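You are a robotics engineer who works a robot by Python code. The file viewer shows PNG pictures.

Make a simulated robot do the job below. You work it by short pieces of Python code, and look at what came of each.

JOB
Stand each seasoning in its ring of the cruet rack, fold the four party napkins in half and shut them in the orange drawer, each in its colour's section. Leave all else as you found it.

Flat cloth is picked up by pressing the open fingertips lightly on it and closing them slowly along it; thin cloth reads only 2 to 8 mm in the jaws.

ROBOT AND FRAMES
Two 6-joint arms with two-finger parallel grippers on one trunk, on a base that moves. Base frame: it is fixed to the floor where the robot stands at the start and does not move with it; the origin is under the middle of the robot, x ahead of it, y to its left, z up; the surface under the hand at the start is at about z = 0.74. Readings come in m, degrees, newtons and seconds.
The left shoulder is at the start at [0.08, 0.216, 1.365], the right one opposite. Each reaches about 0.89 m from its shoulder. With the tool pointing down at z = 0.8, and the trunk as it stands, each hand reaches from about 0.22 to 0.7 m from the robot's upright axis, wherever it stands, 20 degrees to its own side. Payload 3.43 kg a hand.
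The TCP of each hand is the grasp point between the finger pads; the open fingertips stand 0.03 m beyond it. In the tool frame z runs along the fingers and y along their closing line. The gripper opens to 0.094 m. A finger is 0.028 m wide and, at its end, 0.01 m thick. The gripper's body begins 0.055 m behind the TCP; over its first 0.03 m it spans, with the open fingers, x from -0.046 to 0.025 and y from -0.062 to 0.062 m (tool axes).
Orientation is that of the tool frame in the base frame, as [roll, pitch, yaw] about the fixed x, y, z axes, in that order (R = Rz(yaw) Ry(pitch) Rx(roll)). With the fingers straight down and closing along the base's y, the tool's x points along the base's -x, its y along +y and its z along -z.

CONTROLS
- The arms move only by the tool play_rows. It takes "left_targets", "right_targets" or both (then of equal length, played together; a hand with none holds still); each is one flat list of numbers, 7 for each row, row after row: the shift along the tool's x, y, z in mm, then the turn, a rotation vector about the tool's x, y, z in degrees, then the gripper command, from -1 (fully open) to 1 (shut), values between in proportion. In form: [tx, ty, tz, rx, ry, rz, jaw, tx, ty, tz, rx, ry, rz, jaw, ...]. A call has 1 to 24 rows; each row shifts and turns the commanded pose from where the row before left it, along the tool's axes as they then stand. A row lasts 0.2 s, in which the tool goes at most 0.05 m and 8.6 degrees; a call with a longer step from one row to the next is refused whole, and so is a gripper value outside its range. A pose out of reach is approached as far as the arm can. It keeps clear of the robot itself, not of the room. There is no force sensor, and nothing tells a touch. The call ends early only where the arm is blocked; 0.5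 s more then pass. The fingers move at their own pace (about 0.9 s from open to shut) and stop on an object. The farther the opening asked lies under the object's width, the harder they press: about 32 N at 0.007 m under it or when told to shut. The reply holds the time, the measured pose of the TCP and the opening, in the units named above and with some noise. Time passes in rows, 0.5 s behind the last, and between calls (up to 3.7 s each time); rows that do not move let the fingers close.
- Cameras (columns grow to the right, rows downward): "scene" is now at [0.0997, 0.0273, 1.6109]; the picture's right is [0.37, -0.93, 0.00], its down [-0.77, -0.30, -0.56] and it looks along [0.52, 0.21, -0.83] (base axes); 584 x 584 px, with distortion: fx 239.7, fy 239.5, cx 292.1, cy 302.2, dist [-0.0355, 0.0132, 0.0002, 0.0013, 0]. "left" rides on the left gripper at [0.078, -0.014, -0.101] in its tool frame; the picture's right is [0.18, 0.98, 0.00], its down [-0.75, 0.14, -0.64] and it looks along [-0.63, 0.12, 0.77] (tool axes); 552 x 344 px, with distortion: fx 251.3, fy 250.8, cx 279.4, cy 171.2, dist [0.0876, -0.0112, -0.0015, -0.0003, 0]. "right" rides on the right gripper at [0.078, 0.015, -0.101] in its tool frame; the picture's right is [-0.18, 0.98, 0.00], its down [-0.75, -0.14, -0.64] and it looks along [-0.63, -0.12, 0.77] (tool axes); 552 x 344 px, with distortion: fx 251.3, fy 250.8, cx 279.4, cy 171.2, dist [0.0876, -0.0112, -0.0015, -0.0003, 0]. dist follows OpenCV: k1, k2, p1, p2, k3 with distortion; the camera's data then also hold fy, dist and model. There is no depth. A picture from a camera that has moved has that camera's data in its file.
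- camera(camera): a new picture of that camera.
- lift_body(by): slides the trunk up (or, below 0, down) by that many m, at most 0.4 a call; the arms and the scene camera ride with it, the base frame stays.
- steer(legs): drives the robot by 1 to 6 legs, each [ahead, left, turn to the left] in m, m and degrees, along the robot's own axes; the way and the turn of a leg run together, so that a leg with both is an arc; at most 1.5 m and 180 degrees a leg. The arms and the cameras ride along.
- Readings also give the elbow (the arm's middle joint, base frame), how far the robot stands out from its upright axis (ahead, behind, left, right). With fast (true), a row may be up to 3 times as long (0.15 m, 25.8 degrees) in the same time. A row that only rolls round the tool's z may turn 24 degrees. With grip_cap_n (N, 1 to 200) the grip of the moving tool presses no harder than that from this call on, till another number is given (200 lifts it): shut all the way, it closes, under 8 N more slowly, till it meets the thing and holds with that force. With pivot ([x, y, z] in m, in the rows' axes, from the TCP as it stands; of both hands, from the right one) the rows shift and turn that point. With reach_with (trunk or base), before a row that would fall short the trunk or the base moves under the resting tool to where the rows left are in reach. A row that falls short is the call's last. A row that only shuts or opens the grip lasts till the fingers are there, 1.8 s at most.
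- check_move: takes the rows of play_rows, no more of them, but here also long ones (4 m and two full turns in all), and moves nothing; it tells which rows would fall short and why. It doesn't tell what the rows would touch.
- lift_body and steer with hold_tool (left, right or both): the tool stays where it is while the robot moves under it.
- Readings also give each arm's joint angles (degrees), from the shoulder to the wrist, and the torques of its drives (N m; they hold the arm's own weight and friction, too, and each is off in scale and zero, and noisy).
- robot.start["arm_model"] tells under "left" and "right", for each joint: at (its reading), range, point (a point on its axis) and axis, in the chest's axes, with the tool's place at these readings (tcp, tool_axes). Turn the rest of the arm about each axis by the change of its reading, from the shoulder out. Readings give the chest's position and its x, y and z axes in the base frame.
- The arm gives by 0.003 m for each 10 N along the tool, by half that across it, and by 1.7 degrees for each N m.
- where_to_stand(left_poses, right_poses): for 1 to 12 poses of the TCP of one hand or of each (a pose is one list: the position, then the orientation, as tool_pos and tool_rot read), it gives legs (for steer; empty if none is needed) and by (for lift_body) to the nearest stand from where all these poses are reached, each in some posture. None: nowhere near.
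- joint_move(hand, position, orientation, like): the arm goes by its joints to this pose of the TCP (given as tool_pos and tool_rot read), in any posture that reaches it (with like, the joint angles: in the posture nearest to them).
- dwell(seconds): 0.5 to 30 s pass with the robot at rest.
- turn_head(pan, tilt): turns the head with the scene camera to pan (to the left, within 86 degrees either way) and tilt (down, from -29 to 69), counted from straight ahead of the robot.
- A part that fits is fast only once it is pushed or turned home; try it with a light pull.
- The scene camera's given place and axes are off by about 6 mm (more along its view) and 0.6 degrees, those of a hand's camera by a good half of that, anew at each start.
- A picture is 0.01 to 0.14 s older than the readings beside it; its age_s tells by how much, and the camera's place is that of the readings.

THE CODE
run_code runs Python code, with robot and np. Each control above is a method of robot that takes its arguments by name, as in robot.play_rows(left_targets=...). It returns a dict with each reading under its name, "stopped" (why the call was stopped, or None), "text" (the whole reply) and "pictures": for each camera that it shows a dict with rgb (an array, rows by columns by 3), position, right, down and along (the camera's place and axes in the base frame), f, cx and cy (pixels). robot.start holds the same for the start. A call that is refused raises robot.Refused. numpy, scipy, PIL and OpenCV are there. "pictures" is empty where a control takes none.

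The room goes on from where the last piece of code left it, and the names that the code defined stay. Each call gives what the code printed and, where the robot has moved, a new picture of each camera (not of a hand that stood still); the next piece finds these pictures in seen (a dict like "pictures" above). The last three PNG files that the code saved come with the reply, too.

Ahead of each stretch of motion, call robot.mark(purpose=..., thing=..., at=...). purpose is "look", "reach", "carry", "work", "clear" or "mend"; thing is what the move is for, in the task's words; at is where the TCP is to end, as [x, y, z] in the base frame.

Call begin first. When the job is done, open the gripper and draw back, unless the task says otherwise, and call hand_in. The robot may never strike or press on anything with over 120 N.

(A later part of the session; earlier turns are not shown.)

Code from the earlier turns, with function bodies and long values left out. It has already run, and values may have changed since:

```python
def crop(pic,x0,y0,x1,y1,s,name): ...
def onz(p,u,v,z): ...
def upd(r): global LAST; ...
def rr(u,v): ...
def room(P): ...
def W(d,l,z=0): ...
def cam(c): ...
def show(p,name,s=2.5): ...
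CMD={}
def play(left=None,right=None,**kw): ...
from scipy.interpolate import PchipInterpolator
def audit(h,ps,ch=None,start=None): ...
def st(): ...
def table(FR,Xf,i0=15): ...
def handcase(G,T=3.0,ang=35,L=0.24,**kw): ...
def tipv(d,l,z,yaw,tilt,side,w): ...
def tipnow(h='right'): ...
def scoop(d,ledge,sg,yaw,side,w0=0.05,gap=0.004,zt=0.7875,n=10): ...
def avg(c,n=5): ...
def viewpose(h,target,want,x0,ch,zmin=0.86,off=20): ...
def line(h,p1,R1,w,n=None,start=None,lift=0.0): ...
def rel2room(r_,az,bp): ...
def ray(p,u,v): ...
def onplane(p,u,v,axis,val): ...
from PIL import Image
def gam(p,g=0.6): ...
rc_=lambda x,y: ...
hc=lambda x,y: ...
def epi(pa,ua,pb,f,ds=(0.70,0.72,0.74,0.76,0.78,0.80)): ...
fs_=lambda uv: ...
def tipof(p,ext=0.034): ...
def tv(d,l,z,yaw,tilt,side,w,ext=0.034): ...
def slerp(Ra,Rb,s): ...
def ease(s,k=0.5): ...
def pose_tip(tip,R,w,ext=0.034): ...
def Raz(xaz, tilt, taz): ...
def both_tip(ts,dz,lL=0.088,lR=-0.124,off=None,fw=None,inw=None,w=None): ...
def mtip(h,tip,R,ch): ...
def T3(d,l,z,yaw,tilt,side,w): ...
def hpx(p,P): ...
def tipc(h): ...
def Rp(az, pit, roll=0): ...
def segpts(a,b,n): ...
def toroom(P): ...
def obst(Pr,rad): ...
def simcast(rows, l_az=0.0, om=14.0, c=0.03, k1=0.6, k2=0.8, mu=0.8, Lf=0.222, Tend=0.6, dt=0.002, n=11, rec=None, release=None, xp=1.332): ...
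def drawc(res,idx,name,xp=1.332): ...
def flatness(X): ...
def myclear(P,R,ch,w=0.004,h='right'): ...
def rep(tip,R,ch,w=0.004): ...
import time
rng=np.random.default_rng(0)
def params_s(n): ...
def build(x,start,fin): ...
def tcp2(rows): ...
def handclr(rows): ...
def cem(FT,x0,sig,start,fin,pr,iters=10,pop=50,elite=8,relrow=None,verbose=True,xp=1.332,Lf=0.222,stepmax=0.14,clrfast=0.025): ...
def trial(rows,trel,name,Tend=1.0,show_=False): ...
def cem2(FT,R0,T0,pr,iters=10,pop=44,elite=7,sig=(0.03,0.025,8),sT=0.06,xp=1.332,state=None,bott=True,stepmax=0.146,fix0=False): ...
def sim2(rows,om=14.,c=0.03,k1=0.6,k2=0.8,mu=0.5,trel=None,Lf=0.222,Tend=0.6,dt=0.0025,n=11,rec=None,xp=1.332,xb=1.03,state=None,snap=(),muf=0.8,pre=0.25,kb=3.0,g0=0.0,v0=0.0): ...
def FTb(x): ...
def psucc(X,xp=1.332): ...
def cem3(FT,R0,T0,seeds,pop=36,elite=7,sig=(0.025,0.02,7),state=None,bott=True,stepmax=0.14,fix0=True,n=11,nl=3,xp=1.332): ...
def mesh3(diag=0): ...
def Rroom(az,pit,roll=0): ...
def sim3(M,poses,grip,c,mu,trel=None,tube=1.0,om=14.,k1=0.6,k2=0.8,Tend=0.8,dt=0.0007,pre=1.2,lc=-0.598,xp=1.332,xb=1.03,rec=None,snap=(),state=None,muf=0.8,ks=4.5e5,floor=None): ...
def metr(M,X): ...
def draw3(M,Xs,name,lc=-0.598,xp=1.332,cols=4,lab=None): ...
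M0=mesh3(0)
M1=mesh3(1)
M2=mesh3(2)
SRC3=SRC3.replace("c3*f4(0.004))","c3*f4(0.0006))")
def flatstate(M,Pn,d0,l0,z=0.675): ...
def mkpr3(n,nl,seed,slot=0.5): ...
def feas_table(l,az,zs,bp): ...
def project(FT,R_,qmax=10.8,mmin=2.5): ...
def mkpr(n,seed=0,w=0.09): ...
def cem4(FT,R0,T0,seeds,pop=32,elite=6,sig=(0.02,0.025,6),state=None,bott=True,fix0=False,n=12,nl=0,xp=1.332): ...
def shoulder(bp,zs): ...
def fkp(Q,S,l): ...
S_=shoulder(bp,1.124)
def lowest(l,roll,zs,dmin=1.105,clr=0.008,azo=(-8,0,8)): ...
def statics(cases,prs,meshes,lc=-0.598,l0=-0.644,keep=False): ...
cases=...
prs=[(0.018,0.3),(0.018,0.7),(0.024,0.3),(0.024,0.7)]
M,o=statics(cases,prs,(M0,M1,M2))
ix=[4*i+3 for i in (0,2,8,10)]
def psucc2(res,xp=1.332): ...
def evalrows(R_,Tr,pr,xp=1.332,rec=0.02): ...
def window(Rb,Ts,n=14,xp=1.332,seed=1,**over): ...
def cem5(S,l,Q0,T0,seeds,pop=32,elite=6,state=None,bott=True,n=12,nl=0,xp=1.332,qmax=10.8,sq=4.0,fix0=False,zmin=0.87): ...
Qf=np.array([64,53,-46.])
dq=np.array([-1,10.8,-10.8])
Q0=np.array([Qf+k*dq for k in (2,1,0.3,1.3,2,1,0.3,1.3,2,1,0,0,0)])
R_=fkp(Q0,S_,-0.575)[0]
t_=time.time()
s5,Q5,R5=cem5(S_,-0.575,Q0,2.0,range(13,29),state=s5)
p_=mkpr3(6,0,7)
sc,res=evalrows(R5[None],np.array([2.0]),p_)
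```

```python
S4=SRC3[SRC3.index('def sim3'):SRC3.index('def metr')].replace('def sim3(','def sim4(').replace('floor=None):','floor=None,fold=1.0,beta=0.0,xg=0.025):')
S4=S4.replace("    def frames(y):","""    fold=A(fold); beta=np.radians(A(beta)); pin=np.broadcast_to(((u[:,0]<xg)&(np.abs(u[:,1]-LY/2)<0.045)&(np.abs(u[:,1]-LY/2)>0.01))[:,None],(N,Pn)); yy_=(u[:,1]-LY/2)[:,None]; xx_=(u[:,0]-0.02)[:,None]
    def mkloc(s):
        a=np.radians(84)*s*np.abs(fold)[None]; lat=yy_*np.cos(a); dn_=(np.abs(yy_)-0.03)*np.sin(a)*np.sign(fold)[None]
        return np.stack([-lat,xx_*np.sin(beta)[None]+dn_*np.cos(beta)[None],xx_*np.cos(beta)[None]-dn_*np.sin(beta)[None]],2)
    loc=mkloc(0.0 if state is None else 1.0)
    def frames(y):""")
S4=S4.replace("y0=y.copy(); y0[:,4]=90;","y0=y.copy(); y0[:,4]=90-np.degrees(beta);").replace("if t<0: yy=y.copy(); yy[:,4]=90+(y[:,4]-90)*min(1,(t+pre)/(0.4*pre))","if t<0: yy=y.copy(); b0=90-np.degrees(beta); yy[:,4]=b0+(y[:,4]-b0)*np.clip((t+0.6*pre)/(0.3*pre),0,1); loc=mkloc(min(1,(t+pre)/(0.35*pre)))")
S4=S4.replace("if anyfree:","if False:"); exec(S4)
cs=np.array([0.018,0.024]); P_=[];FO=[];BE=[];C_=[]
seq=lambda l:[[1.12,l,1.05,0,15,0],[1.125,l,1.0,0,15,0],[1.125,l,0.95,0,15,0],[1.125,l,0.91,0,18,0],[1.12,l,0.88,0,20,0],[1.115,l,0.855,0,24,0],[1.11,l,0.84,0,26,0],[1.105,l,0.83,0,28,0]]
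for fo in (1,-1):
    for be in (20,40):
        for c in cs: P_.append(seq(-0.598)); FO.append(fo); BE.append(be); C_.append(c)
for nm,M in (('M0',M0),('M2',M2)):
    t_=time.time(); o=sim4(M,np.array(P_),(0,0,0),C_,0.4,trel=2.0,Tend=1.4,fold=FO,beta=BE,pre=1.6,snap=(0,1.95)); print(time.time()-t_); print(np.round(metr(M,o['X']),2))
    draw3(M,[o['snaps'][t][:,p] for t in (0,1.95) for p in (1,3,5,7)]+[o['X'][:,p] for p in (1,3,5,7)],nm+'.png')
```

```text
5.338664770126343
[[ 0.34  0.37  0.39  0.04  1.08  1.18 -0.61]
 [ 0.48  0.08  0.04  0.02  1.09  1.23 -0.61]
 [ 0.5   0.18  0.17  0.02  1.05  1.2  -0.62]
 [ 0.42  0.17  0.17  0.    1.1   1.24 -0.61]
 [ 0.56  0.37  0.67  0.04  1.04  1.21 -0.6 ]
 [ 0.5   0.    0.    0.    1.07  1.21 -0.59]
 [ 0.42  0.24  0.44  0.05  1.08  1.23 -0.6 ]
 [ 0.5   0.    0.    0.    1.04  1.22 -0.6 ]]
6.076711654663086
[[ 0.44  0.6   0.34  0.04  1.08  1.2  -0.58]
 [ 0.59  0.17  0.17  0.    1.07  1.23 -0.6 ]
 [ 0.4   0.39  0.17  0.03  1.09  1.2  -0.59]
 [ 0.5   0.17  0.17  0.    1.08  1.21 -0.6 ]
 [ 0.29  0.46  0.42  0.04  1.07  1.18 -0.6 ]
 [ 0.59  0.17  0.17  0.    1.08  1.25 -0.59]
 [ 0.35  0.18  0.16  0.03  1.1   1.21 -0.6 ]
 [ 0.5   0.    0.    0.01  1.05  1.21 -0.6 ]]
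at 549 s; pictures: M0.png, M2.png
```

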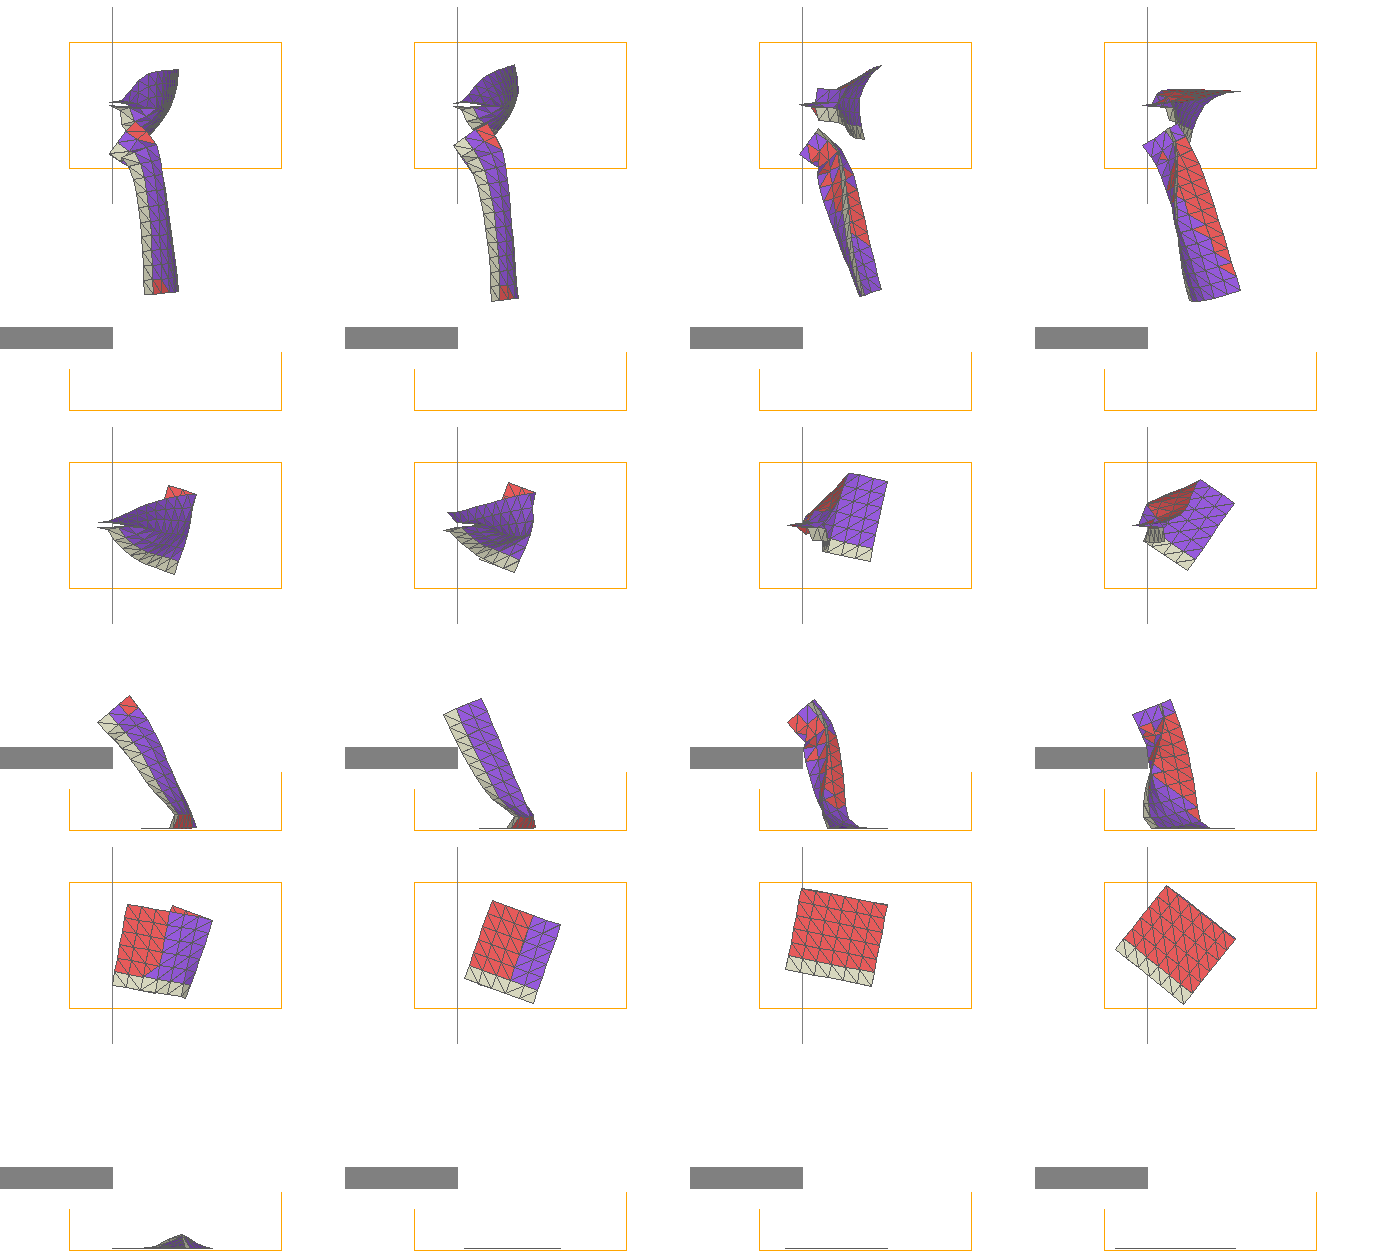

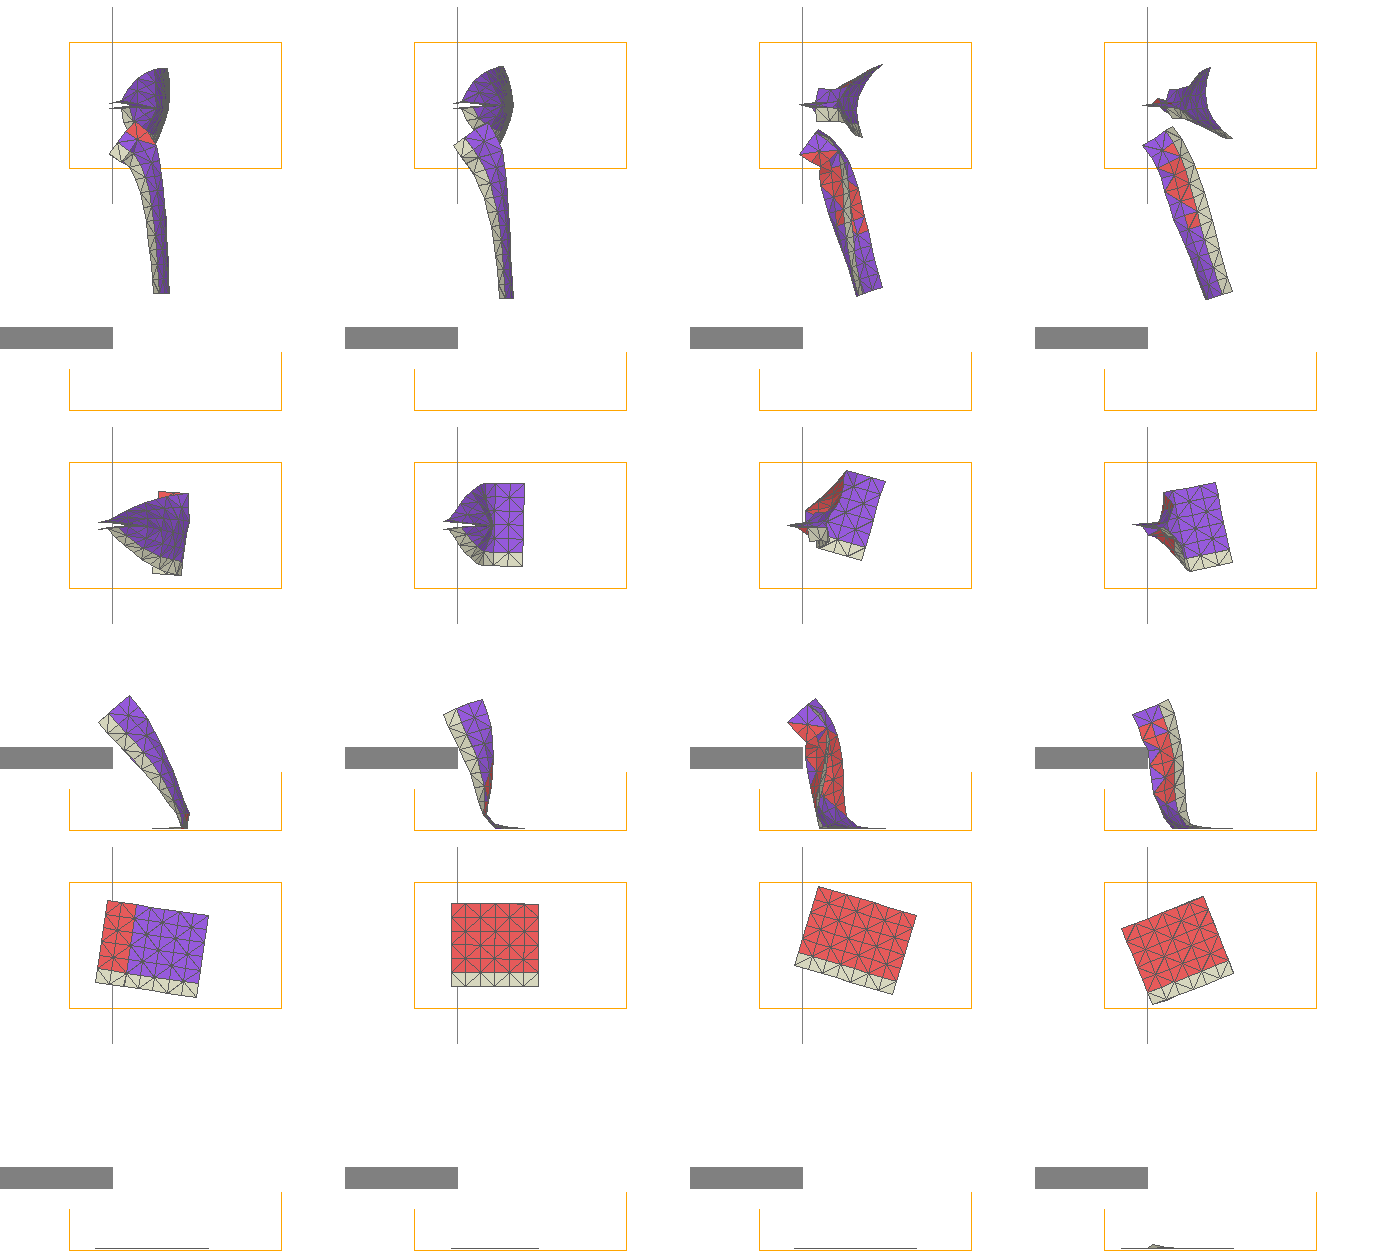

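```python
def mkQ(q2,q4,q6,tail,pat=(2,1,0.3,1.3,2.3,1.3,0.4,1.4,2.0,1.0,0.0),d2=0.0,s4=10.9,s6=10.9):
    Q=[[q2+d2*k,q4+s4*k,q6-s6*k] for k in pat]
    for t in tail: Q.append(list(np.array(Q[-1])+t))
    return np.array(Q)
for nm,Q in [('hi',mkQ(70,54,-62,[(-1.5,2,8),(-9,0,-3)],d2=-1)),('mid',mkQ(66,53,-56,[(0,1,6),(-9,0,-3)],d2=-0.5)),('mid2',mkQ(66,53,-56,[(-4,1,6),(-9,0,0)],d2=-0.5)),('mid3',mkQ(66,55,-56,[(-1,-3,6),(-9,1,-3)],d2=-1.5)),
             ('lo',mkQ(64,53,-48,[(0,1,2),(-9,0,-3)],d2=0)),('steep',mkQ(67,53,-66,[(-1,0,8),(-9,0,0)],d2=-0.5))]:
    R_=fkp(Q,S_,-0.575)[0]; print(nm,np.round(R_[-5:],3).tolist()); window(R_,np.arange(1.88,2.3,0.04),n=14,g0=np.ones(14)); window(R_,np.arange(1.88,2.3,0.04),n=14,g0=np.zeros(14)+0.003)
```

```text
hi [[1.023, 1.14, 29.994], [1.072, 1.109, 28.994], [1.11, 1.072, 27.994], [1.122, 1.097, 19.494], [1.098, 0.953, 31.494]]
1.88:0.15 1.92:0.23 1.96:0.48 2.00:0.92 2.04:0.94 2.08:0.95 2.12:0.95 2.16:0.93 2.20:0.72 2.24:0.49 2.28:0.34
1.88:0.46 1.92:0.58 1.96:0.64 2.00:0.60 2.04:0.66 2.08:0.74 2.12:0.79 2.16:0.66 2.20:0.65 2.24:0.41 2.28:0.32
mid [[1.04, 1.113, 27.994], [1.084, 1.072, 27.494], [1.118, 1.026, 26.994], [1.129, 1.057, 19.994], [1.097, 0.913, 31.994]]
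1.88:0.13 1.92:0.20 1.96:0.45 2.00:0.82 2.04:0.94 2.08:0.91 2.12:0.91 2.16:0.88 2.20:0.69 2.24:0.41 2.28:0.30
1.88:0.47 1.92:0.52 1.96:0.59 2.00:0.53 2.04:0.61 2.08:0.76 2.12:0.79 2.16:0.67 2.20:0.65 2.24:0.44 2.28:0.32
mid2 [[1.04, 1.113, 27.994], [1.084, 1.072, 27.494], [1.118, 1.026, 26.994], [1.121, 0.997, 23.994], [1.085, 0.865, 32.994]]
1.88:0.14 1.92:0.18 1.96:0.35 2.00:0.63 2.04:0.90 2.08:0.95 2.12:0.90 2.16:0.71 2.20:0.43 2.24:0.31 2.28:0.26
1.88:0.45 1.92:0.54 1.96:0.55 2.00:0.54 2.04:0.60 2.08:0.64 2.12:0.71 2.16:0.68 2.20:0.60 2.24:0.46 2.28:0.32
mid3 [[1.034, 1.101, 27.994], [1.081, 1.075, 26.494], [1.117, 1.043, 24.994], [1.128, 1.024, 22.994], [1.091, 0.889, 33.994]]
1.88:0.14 1.92:0.17 1.96:0.39 2.00:0.64 2.04:0.87 2.08:0.91 2.12:0.93 2.16:0.89 2.20:0.56 2.24:0.39 2.28:0.29
1.88:0.54 1.92:0.50 1.96:0.59 2.00:0.56 2.04:0.61 2.08:0.64 2.12:0.76 2.16:0.71 2.20:0.65 2.24:0.48 2.28:0.34
lo [[1.056, 1.129, 20.994], [1.099, 1.08, 20.994], [1.13, 1.026, 20.994], [1.132, 1.043, 17.994], [1.098, 0.898, 29.994]]
1.88:0.14 1.92:0.18 1.96:0.45 2.00:0.73 2.04:0.92 2.08:0.92 2.12:0.94 2.16:0.94 2.20:0.73 2.24:0.41 2.28:0.34
1.88:0.50 1.92:0.47 1.96:0.51 2.00:0.55 2.04:0.60 2.08:0.59 2.12:0.74 2.16:0.73 2.20:0.60 2.24:0.45 2.28:0.33
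steep [[1.013, 1.092, 36.994], [1.06, 1.052, 36.494], [1.095, 1.005, 35.994], [1.114, 1.018, 28.994], [1.082, 0.887, 37.994]]
1.88:0.18 1.92:0.17 1.96:0.40 2.00:0.58 2.04:0.88 2.08:0.85 2.12:0.73 2.16:0.59 2.20:0.43 2.24:0.30 2.28:0.25
1.88:0.22 1.92:0.25 1.96:0.30 2.00:0.49 2.04:0.54 2.08:0.66 2.12:0.75 2.16:0.63 2.20:0.57 2.24:0.44 2.28:0.31
at 549 s; pictures: none, as the robot has not moved
```

```python
Qh=mkQ(70,54,-62,[(-1.5,2,8),(-9,0,-3)],d2=-1); RH=fkp(Qh,S_,-0.575)[0]; print(np.round(RH,3).tolist())
AZ=-28; LP=-0.262
def swing(RH,l,az): return [pose_tip((d,l,z),Rp(az,pt),0,0.03) for d,z,pt in RH]
sw=swing(RH,LP,AZ); qs=audit('right',sw[1:],start=sw[0]); print(np.round(np.abs(np.diff(qs,axis=0)).max(0),1))
CMD.clear(); t0=tipnow('right'); f=PchipInterpolator([0,3,6],np.array([[*t0,-12,9],[1.043,LP,1.143,-20,19.5],[RH[0,0],LP,RH[0,1],AZ,RH[0,2]]]),axis=0)
ps=[pose_tip(tuple(f(i)[:3]),Rp(*f(i)[3:]),0,0.03) for i in range(1,7)]; audit('right',ps)
robot.mark(purpose='carry',thing='purple napkin',at=[float(x) for x in ps[-1][0]])
r=play(right=ps); print(r['bad'],tipnow('right'),st()); r=upd(robot.dwell(seconds=2.0))
S=avg('scene',5); Rr=avg('right',5); show(gam(Rr,0.7),'r.png',2.5); crop(S,270,190,370,300,10,'s.png')
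```

```text
[[1.023, 1.14, 29.994], [1.072, 1.109, 28.994], [1.1, 1.083, 28.294], [1.058, 1.119, 29.294], [1.006, 1.148, 30.294], [1.058, 1.119, 29.294], [1.096, 1.087, 28.394], [1.053, 1.122, 29.394], [1.023, 1.14, 29.994], [1.072, 1.109, 28.994], [1.11, 1.072, 27.994], [1.122, 1.097, 19.494], [1.098, 0.953, 31.494]]
right 12 rows; step 0.140 m 12.0 deg; margin (7.1, 'q6', 3) end q [ 41.  43.   0.  90. -22. -78. -72.]
[ 1.1 11.3  0.   9.3  3.7 10.8  4.2]
right 6 rows; step 0.007 m 4.5 deg; margin (10.4, 'q6', 5) end q [  41.   58.    0.  105.  -22. -105.  -83.]
False [ 1.0235 -0.2626  1.1401] l z 0.8043 w 0.0397 tq [7.08 6.17 0.79] | r z 1.1551 w 0.0064 tq [21.79  3.46  1.2 ]
at 553 s; pictures: scene, right, r.png, s.png
```

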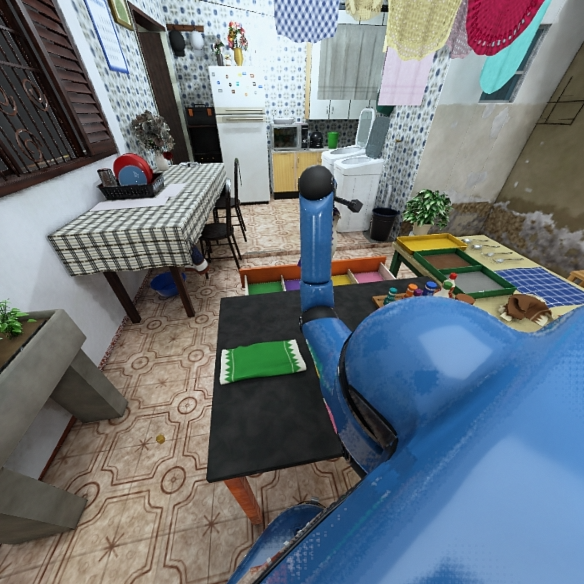

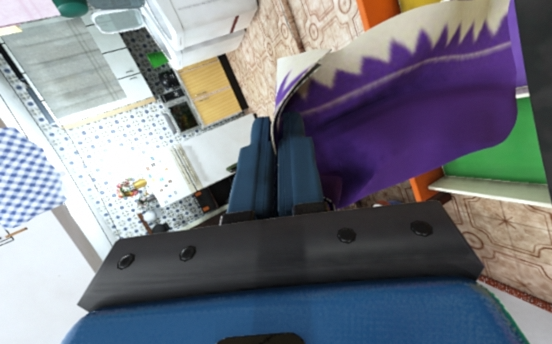

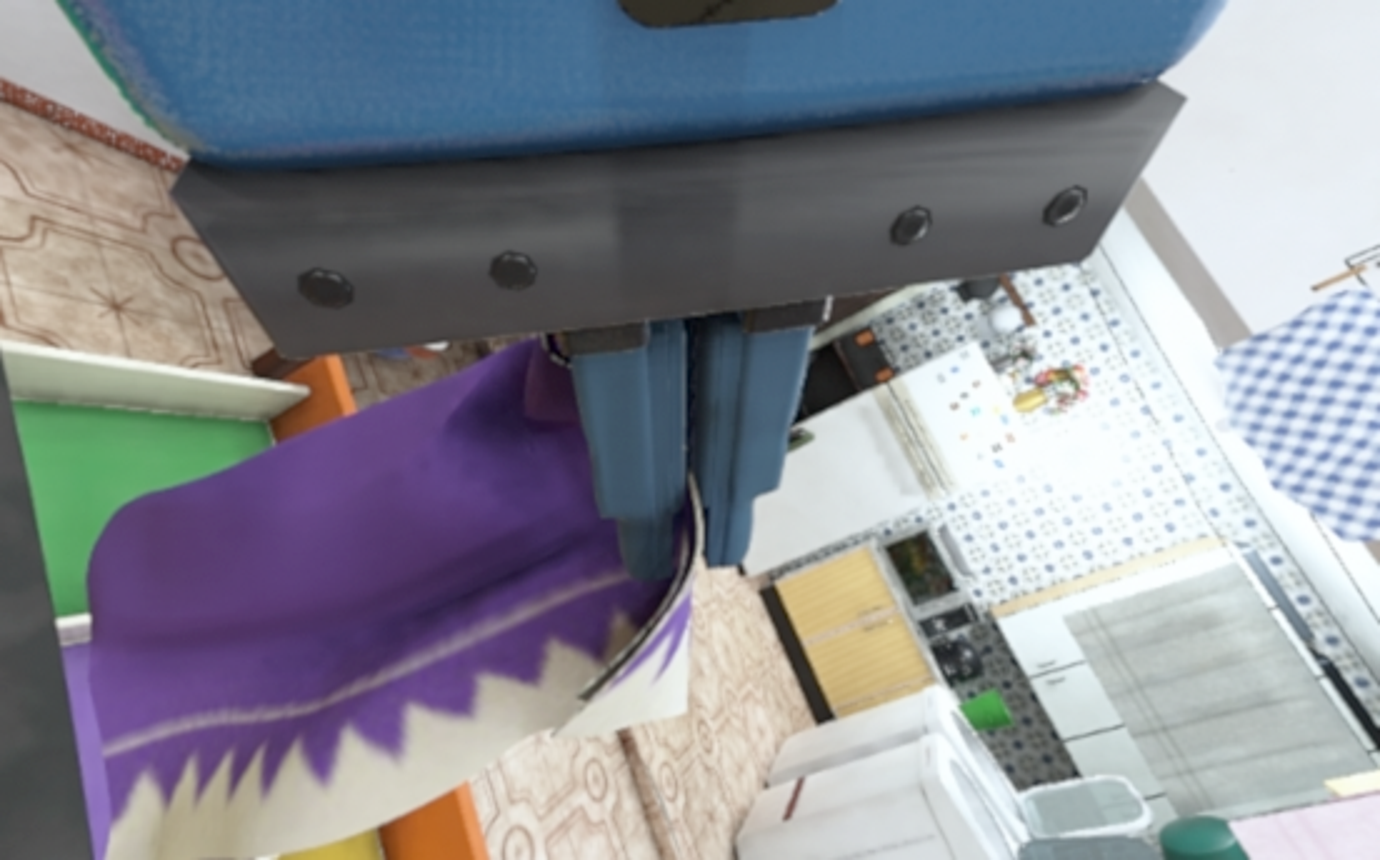

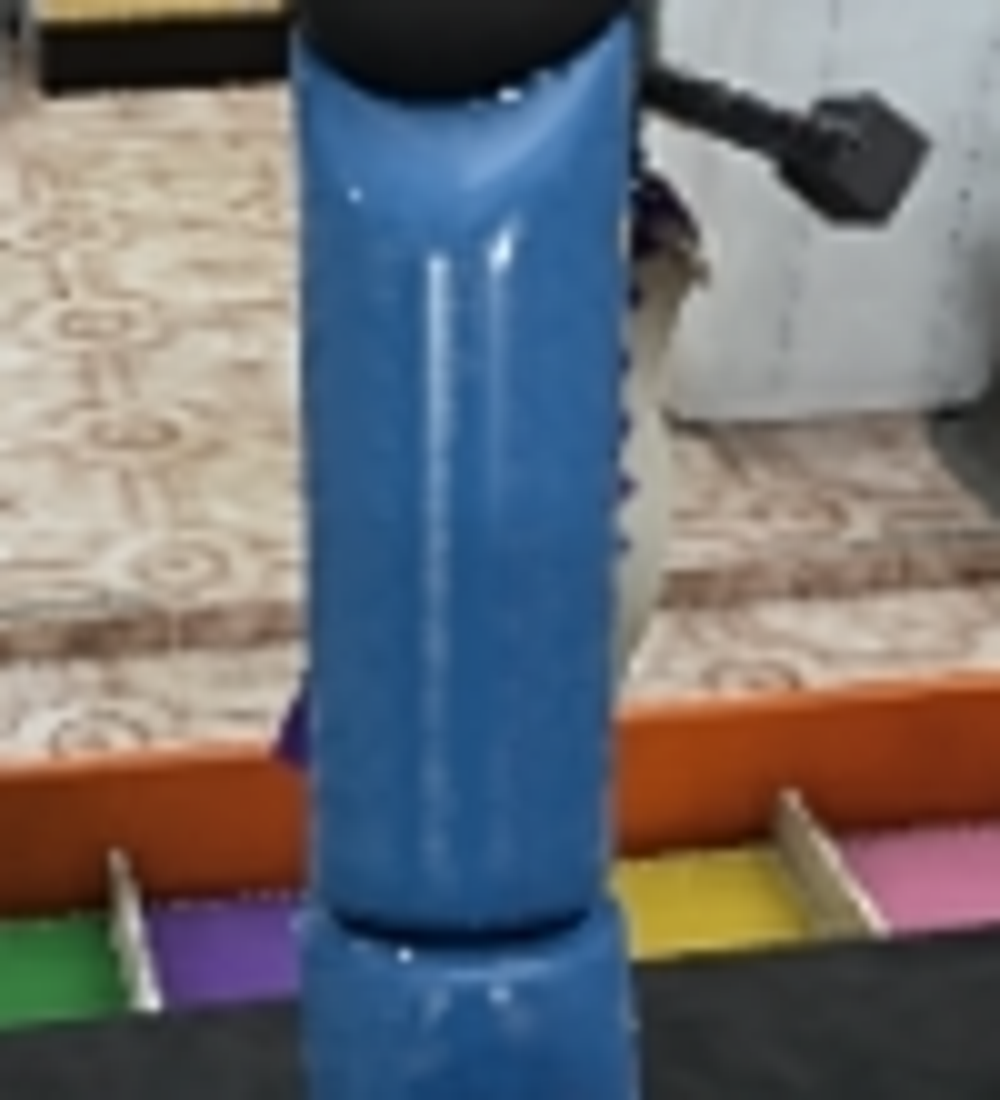

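```python
Rr0=avg('right',4); print([np.round(room(onz(Rr0,*rr(u,v),0.915)),3) for u,v in [(130,503),(92,560),(90,680),(103,750),(108,850)]])
CMD.clear(); robot.mark(purpose='look',thing='swing of the purple napkin',at=[float(x) for x in sw[10][0]])
t0=upd(robot.dwell(seconds=0.5))['t']
r=play(right=sw[1:11],fast=True); SN=[(r['t']-t0,cam('right'),dict(r))]; print(r['bad'],round(r['t']-t0,2),tipnow('right'),st())
for i in range(7):
    r=upd(robot.dwell(seconds=0.5)); SN.append((r['t']-t0,cam('right'),dict(r)))
im=Image.new('RGB',(600*2,344*4))
for i,(t,a,b) in enumerate(SN): im.paste(Image.fromarray(gam(a,0.7)['rgb']).rotate(180),(600*(i%2),344*(i//2)))
im.save('r.png'); print([(round(t,2),a.get('age_s')) for t,a,b in SN]); show(gam(SN[0][1],0.7),'r0.png',2.5)
```

```text
[array([ 1.053, -0.156,  0.915]), array([ 1.038, -0.179,  0.915]), array([ 1.031, -0.222,  0.915]), array([ 1.031, -0.246,  0.915]), array([ 1.028, -0.277,  0.915])]
False 2.5 [ 1.1096 -0.2626  1.0722] l z 0.8042 w 0.0397 tq [7.04 6.02 0.8 ] | r z 1.0863 w 0.0064 tq [23.74  5.46  1.3 ]
[(2.5, 0.025), (3.0, 0.032), (3.5, 0.053), (4.1, 0.027), (4.6, 0.047), (5.1, 0.054), (5.7, 0.052), (6.2, 0.026)]
at 560 s; pictures: scene, right, r.png, r0.png
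```

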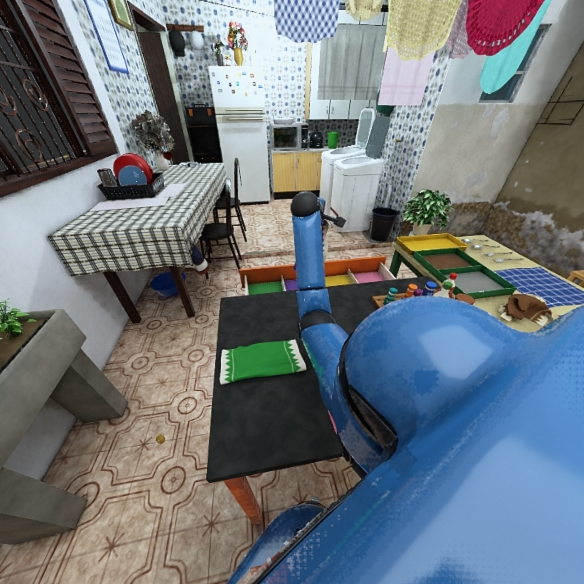

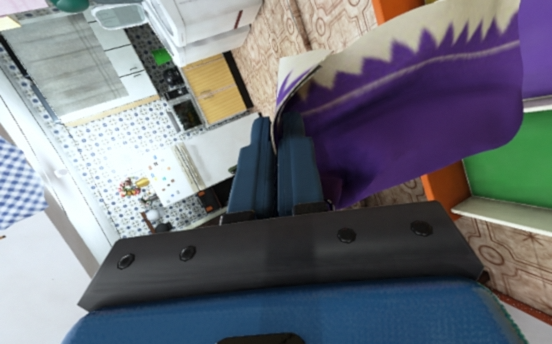

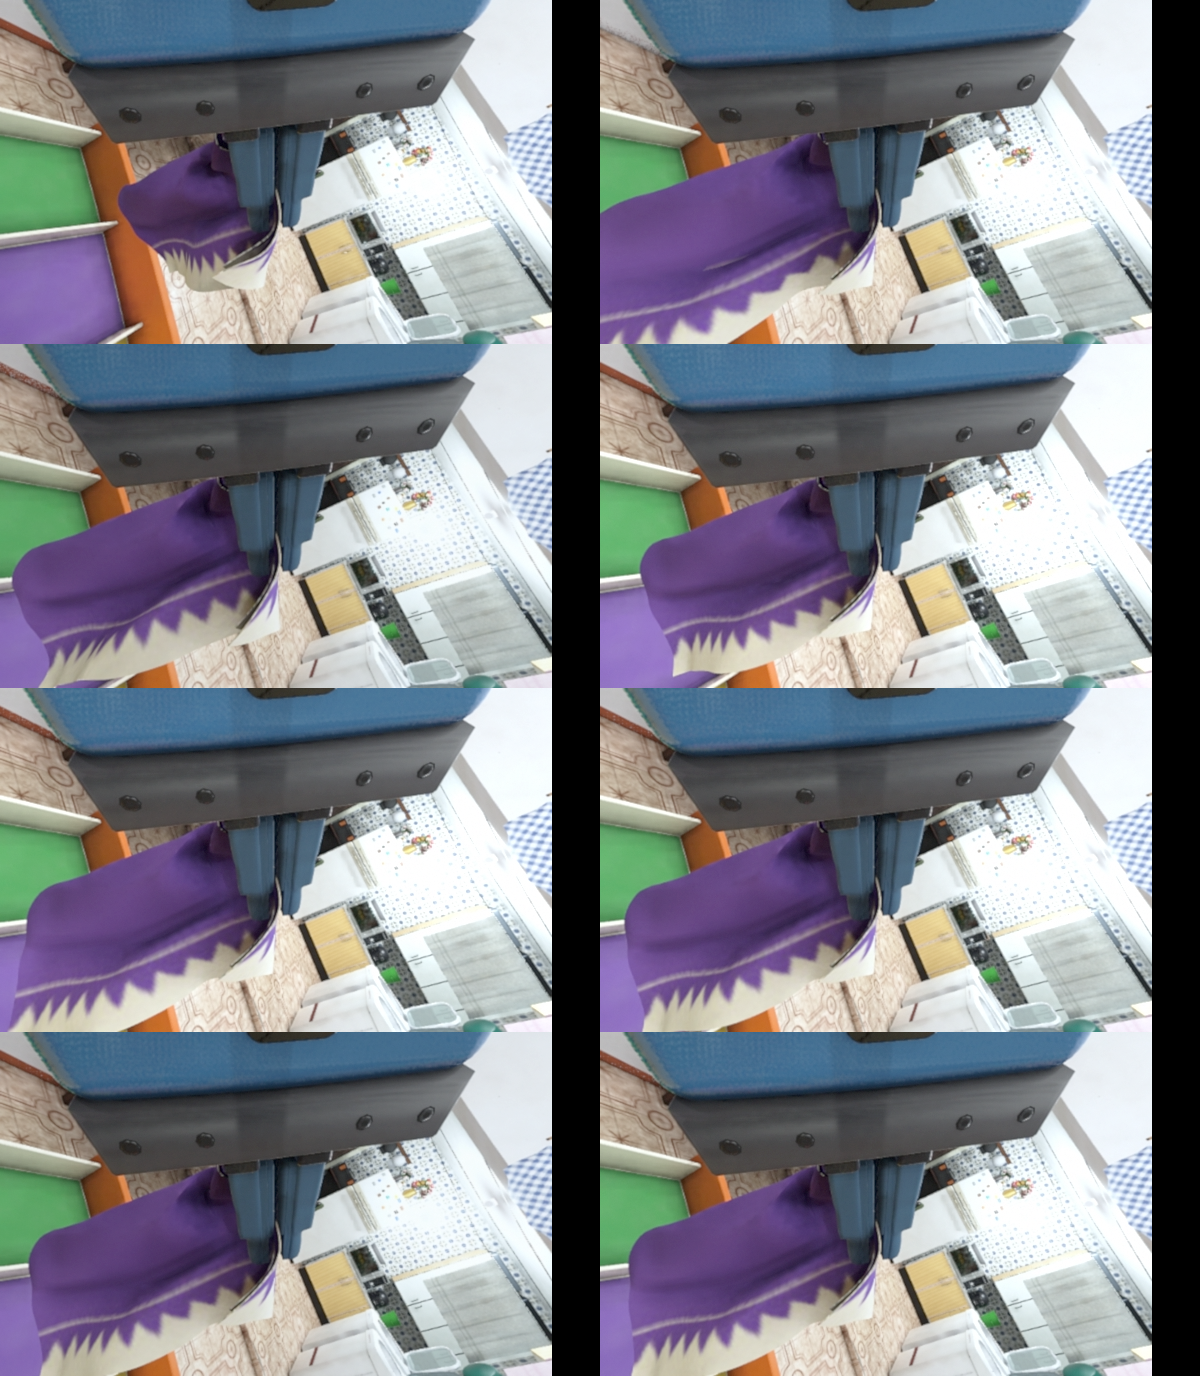

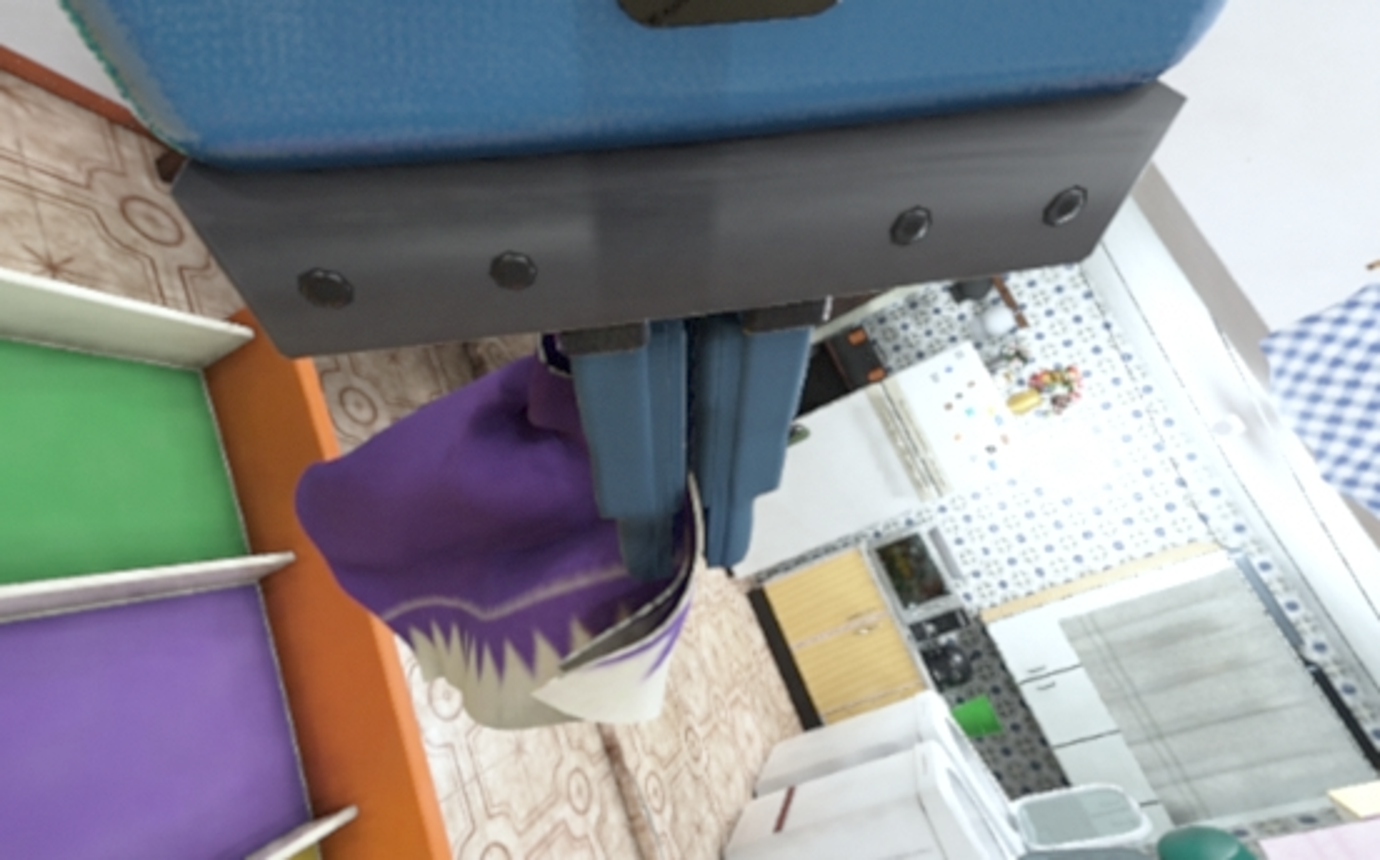

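```python
def onsph(p,u,v,C,L):
    o=np.array(p['position']); d=ray(p,u,v); oc=o-W(*C); b=oc@d; disc=b*b-(oc@oc-L*L); return room(o+d*(-b+np.sqrt(max(disc,0))))
tp=np.array([1.11,-0.2626,1.072])
print('static',[np.round(onsph(Rr0,*rr(u,v),[1.0235,-0.2626,1.14],L)-[1.0235,-0.2626,1.14],3) for u,v,L in [(115,512,0.238),(103,750,0.228),(108,855,0.23)]])
print('snap0',[np.round(onsph(SN[0][1],*rr(u,v),tp,L)-tp,3) for u,v,L in [(300,478,0.238),(385,618,0.228),(412,660,0.23)]])
for i,pts in [(2,[(17,555-344),(45,643-344)]),(3,[(645-600,548-344),(665-600,633-344)]),(4,[(33,905-688),(15,1000-688)]),(5,[(632-600,905-688),(640-600,990-688)]),(6,[(33,1245-1032),(42,1335-1032)]),(7,[(633-600,1245-1032),(633-600,1337-1032)])]:
    print(i,round(SN[i][0],2),[np.round(onsph(SN[i][1],*rr(u*2.5,v*2.5),tp,L)-tp,3) for (u,v),L in zip(pts,(0.238,0.228))])
```

```text
static [array([ 0.019,  0.099, -0.216]), array([ 0.009,  0.016, -0.227]), array([ 0.007, -0.016, -0.229])]
snap0 [array([ 0.086,  0.103, -0.197]), array([ 0.111,  0.028, -0.197]), array([ 0.119,  0.004, -0.197])]
2 3.5 [array([ 0.006,  0.094, -0.219]), array([ 0.019,  0.014, -0.227])]
3 4.1 [array([ 0.025,  0.098, -0.216]), array([ 0.033,  0.017, -0.225])]
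4 4.6 [array([ 0.017,  0.088, -0.221]), array([-0.   ,  0.013, -0.228])]
5 5.1 [array([ 0.016,  0.088, -0.221]), array([ 0.015,  0.013, -0.227])]
6 5.7 [array([ 0.017,  0.091, -0.219]), array([ 0.016,  0.012, -0.227])]
7 6.2 [array([ 0.017,  0.091, -0.219]), array([ 0.011,  0.013, -0.227])]
at 560 s; pictures: none, as the robot has not moved
```

```python
im=Image.new('RGB',(1200,1320))
for k_,i in enumerate((7,1,0)):
    im.paste(Image.fromarray(gam(SN[i][1],0.7)['rgb']).rotate(180).crop((0,234,300,344)).resize((1200,440),Image.BICUBIC),(0,440*k_))
im.save('r.png')
```

```text
at 560 s; pictures: r.png
```

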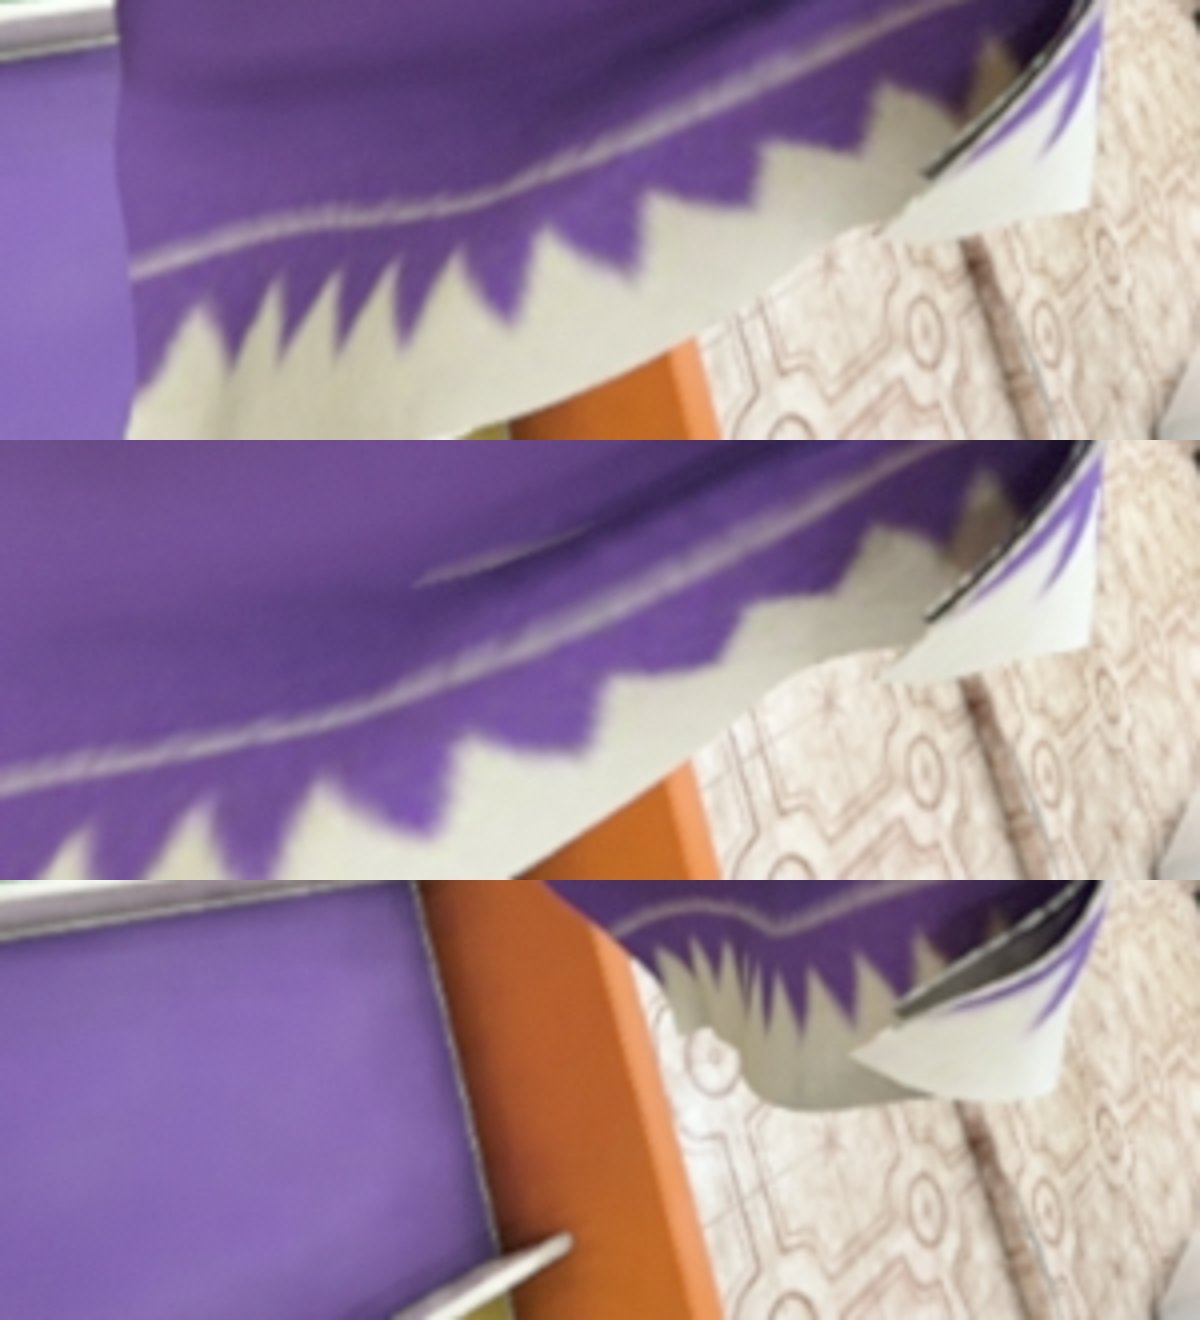

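```python
TT={7:[(460,252),(335,275),(203,302)],1:[(322,340),(88,388)],0:[(757,85),(722,65),(660,68)]}
for i,pts in TT.items(): print(i,[np.round(onsph(SN[i][1],*rr(u/4*2.5,(234+v/4)*2.5),tp,L)-tp,3) for (u,v),L in zip(pts,(0.134,0.176,0.217))])
NP=900; g=np.random.default_rng(5); PF=dict(om=g.uniform(8,30,NP),c=g.uniform(0.016,0.034,NP),k1=g.uniform(0.3,3.5,NP),k2=g.uniform(0,6,NP)); off=g.uniform(0.17,0.29,NP)
t_=time.time(); resF=sim2(np.tile(RH[:11],(NP,1,1)),**PF,Tend=3.6,rec=0.01,pre=0.6,kb=8.0); print(time.time()-t_)
FT_=np.array([f[0] for f in resF['frames']]); FX=np.array([f[1] for f in resF['frames']])
tobs=2.52+0.529*np.arange(6)-np.array([a.get('age_s') for t,a,b in SN[:6]]); print(tobs)
def at(tt,node):
    k_=np.clip(np.round((tt-off+2/PF['om'])/(FT_[1]-FT_[0])).astype(int),0,len(FT_)-1); return FX[k_,np.arange(NP),node,0]-FX[-40:,:,node,0].mean(0)
OB=np.array([at(tobs[0],12),at(tobs[1],10),at(tobs[2],12),at(tobs[3],12),at(tobs[4],12),at(tobs[5],12),at(tobs[0],8)]).T
print(np.round(np.percentile(OB,[5,50,95],axis=0),3))
```

```text
7 [array([ 0.002, -0.009, -0.134]), array([ 0.011, -0.003, -0.176]), array([ 0.015,  0.004, -0.217])]
1 [array([-0.024, -0.013, -0.131]), array([-0.027, -0.005, -0.174])]
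0 [array([ 0.064, -0.001, -0.118]), array([ 0.093,  0.009, -0.149]), array([ 0.112,  0.018, -0.185])]
21.339001417160034
[2.495 3.017 3.525 4.08  4.589 5.111]
[[ 0.028 -0.028 -0.046  0.002 -0.016 -0.027  0.014]
 [ 0.055 -0.008 -0.008  0.007 -0.002 -0.002  0.029]
 [ 0.099  0.004  0.001  0.026  0.     0.     0.054]]
at 560 s; pictures: none, as the robot has not moved
```

```python
ob=np.array([0.088,-0.036,-0.002,0.015,-0.007,0.0,0.052]); sg=np.array([0.012,0.008,0.008,0.006,0.006,0.005,0.01])
chi=(((OB-ob)/sg)**2).sum(1); o_=np.argsort(chi)[:14]
for i in o_: print(round(chi[i],1),{k_:round(v[i],3) for k_,v in PF.items()},'off',round(off[i],3),np.round(OB[i],3))
i=o_[0]; x=FX[:,i,12,0]-FX[-40:,i,12,0].mean(); k_=(FT_>1.7)&(FT_<3.4); tt=FT_+off[i]-2/PF['om'][i]
print([(round(a,2),round(b,3)) for a,b in zip(tt[k_][::6],x[k_][::6])])
```

```text
0.9 {'om': np.float64(20.87), 'c': np.float64(0.024), 'k1': np.float64(1.968), 'k2': np.float64(0.788)} off 0.289 [ 0.088 -0.03  -0.003  0.014 -0.008 -0.002  0.05 ]
2.0 {'om': np.float64(23.239), 'c': np.float64(0.019), 'k1': np.float64(1.422), 'k2': np.float64(1.65)} off 0.288 [ 0.09  -0.031 -0.004  0.017 -0.012 -0.004  0.051]
2.5 {'om': np.float64(24.041), 'c': np.float64(0.029), 'k1': np.float64(1.937), 'k2': np.float64(0.661)} off 0.283 [ 0.092 -0.027 -0.009  0.015 -0.008 -0.003  0.053]
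2.6 {'om': np.float64(23.865), 'c': np.float64(0.023), 'k1': np.float64(2.295), 'k2': np.float64(0.219)} off 0.268 [ 0.093 -0.025 -0.006  0.012 -0.006 -0.002  0.052]
2.8 {'om': np.float64(17.209), 'c': np.float64(0.018), 'k1': np.float64(2.229), 'k2': np.float64(0.45)} off 0.287 [ 0.084 -0.025 -0.001  0.012 -0.006 -0.001  0.047]
2.9 {'om': np.float64(26.727), 'c': np.float64(0.027), 'k1': np.float64(1.801), 'k2': np.float64(1.667)} off 0.287 [ 0.081 -0.026 -0.003  0.012 -0.008 -0.002  0.046]
3.3 {'om': np.float64(24.859), 'c': np.float64(0.025), 'k1': np.float64(1.705), 'k2': np.float64(1.437)} off 0.272 [ 0.087 -0.024 -0.007  0.014 -0.008 -0.004  0.049]
3.4 {'om': np.float64(26.159), 'c': np.float64(0.027), 'k1': np.float64(2.082), 'k2': np.float64(0.974)} off 0.272 [ 0.085 -0.024 -0.006  0.012 -0.006 -0.002  0.048]
3.8 {'om': np.float64(18.762), 'c': np.float64(0.02), 'k1': np.float64(2.335), 'k2': np.float64(0.561)} off 0.284 [ 0.081 -0.024 -0.002  0.01  -0.005 -0.     0.045]
4.3 {'om': np.float64(22.101), 'c': np.float64(0.026), 'k1': np.float64(2.52), 'k2': np.float64(0.249)} off 0.277 [ 0.083 -0.023 -0.003  0.009 -0.004 -0.001  0.047]
4.5 {'om': np.float64(17.983), 'c': np.float64(0.017), 'k1': np.float64(1.132), 'k2': np.float64(2.989)} off 0.288 [ 0.075 -0.027 -0.005  0.015 -0.012 -0.003  0.042]
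4.7 {'om': np.float64(13.743), 'c': np.float64(0.026), 'k1': np.float64(2.145), 'k2': np.float64(0.059)} off 0.278 [ 0.084 -0.022 -0.008  0.013 -0.005 -0.002  0.047]
5.3 {'om': np.float64(13.355), 'c': np.float64(0.02), 'k1': np.float64(1.306), 'k2': np.float64(1.294)} off 0.288 [ 0.087 -0.027 -0.012  0.02  -0.012 -0.005  0.048]
5.4 {'om': np.float64(24.051), 'c': np.float64(0.018), 'k1': np.float64(2.181), 'k2': np.float64(0.765)} off 0.254 [ 0.087 -0.019 -0.006  0.011 -0.005 -0.002  0.048]
[(np.float64(1.89), np.float64(-0.07)), (np.float64(1.95), np.float64(-0.119)), (np.float64(2.01), np.float64(-0.152)), (np.float64(2.07), np.float64(-0.165)), (np.float64(2.13), np.float64(-0.153)), (np.float64(2.19), np.float64(-0.121)), (np.float64(2.25), np.float64(-0.07)), (np.float64(2.31), np.float64(-0.009)), (np.float64(2.37), np.float64(0.042)), (np.float64(2.43), np.float64(0.075)), (np.float64(2.49), np.float64(0.088)), (np.float64(2.55), np.float64(0.084)), (np.float64(2.61), np.float64(0.063)), (np.float64(2.67), np.float64(0.029)), (np.float64(2.73), np.float64(-0.008)), (np.float64(2.79), np.float64(-0.038)), (np.float64(2.85), np.float64(-0.054)), (np.float64(2.91), np.float64(-0.057)), (np.float64(2.97), np.float64(-0.049)), (np.float64(3.03), np.float64(-0.033)), (np.float64(3.09), np.float64(-0.011)), (np.float64(3.15), np.float64(0.01)), (np.float64(3.21), np.float64(0.027)), (np.float64(3.27), np.float64(0.035)), (np.float64(3.33), np.float64(0.034)), (np.float64(3.39), np.float64(0.026)), (np.float64(3.45), np.float64(0.013)), (np.float64(3.51), np.float64(-0.001)), (np.float64(3.57), np.float64(-0.013))]
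at 560 s; pictures: none, as the robot has not moved
```

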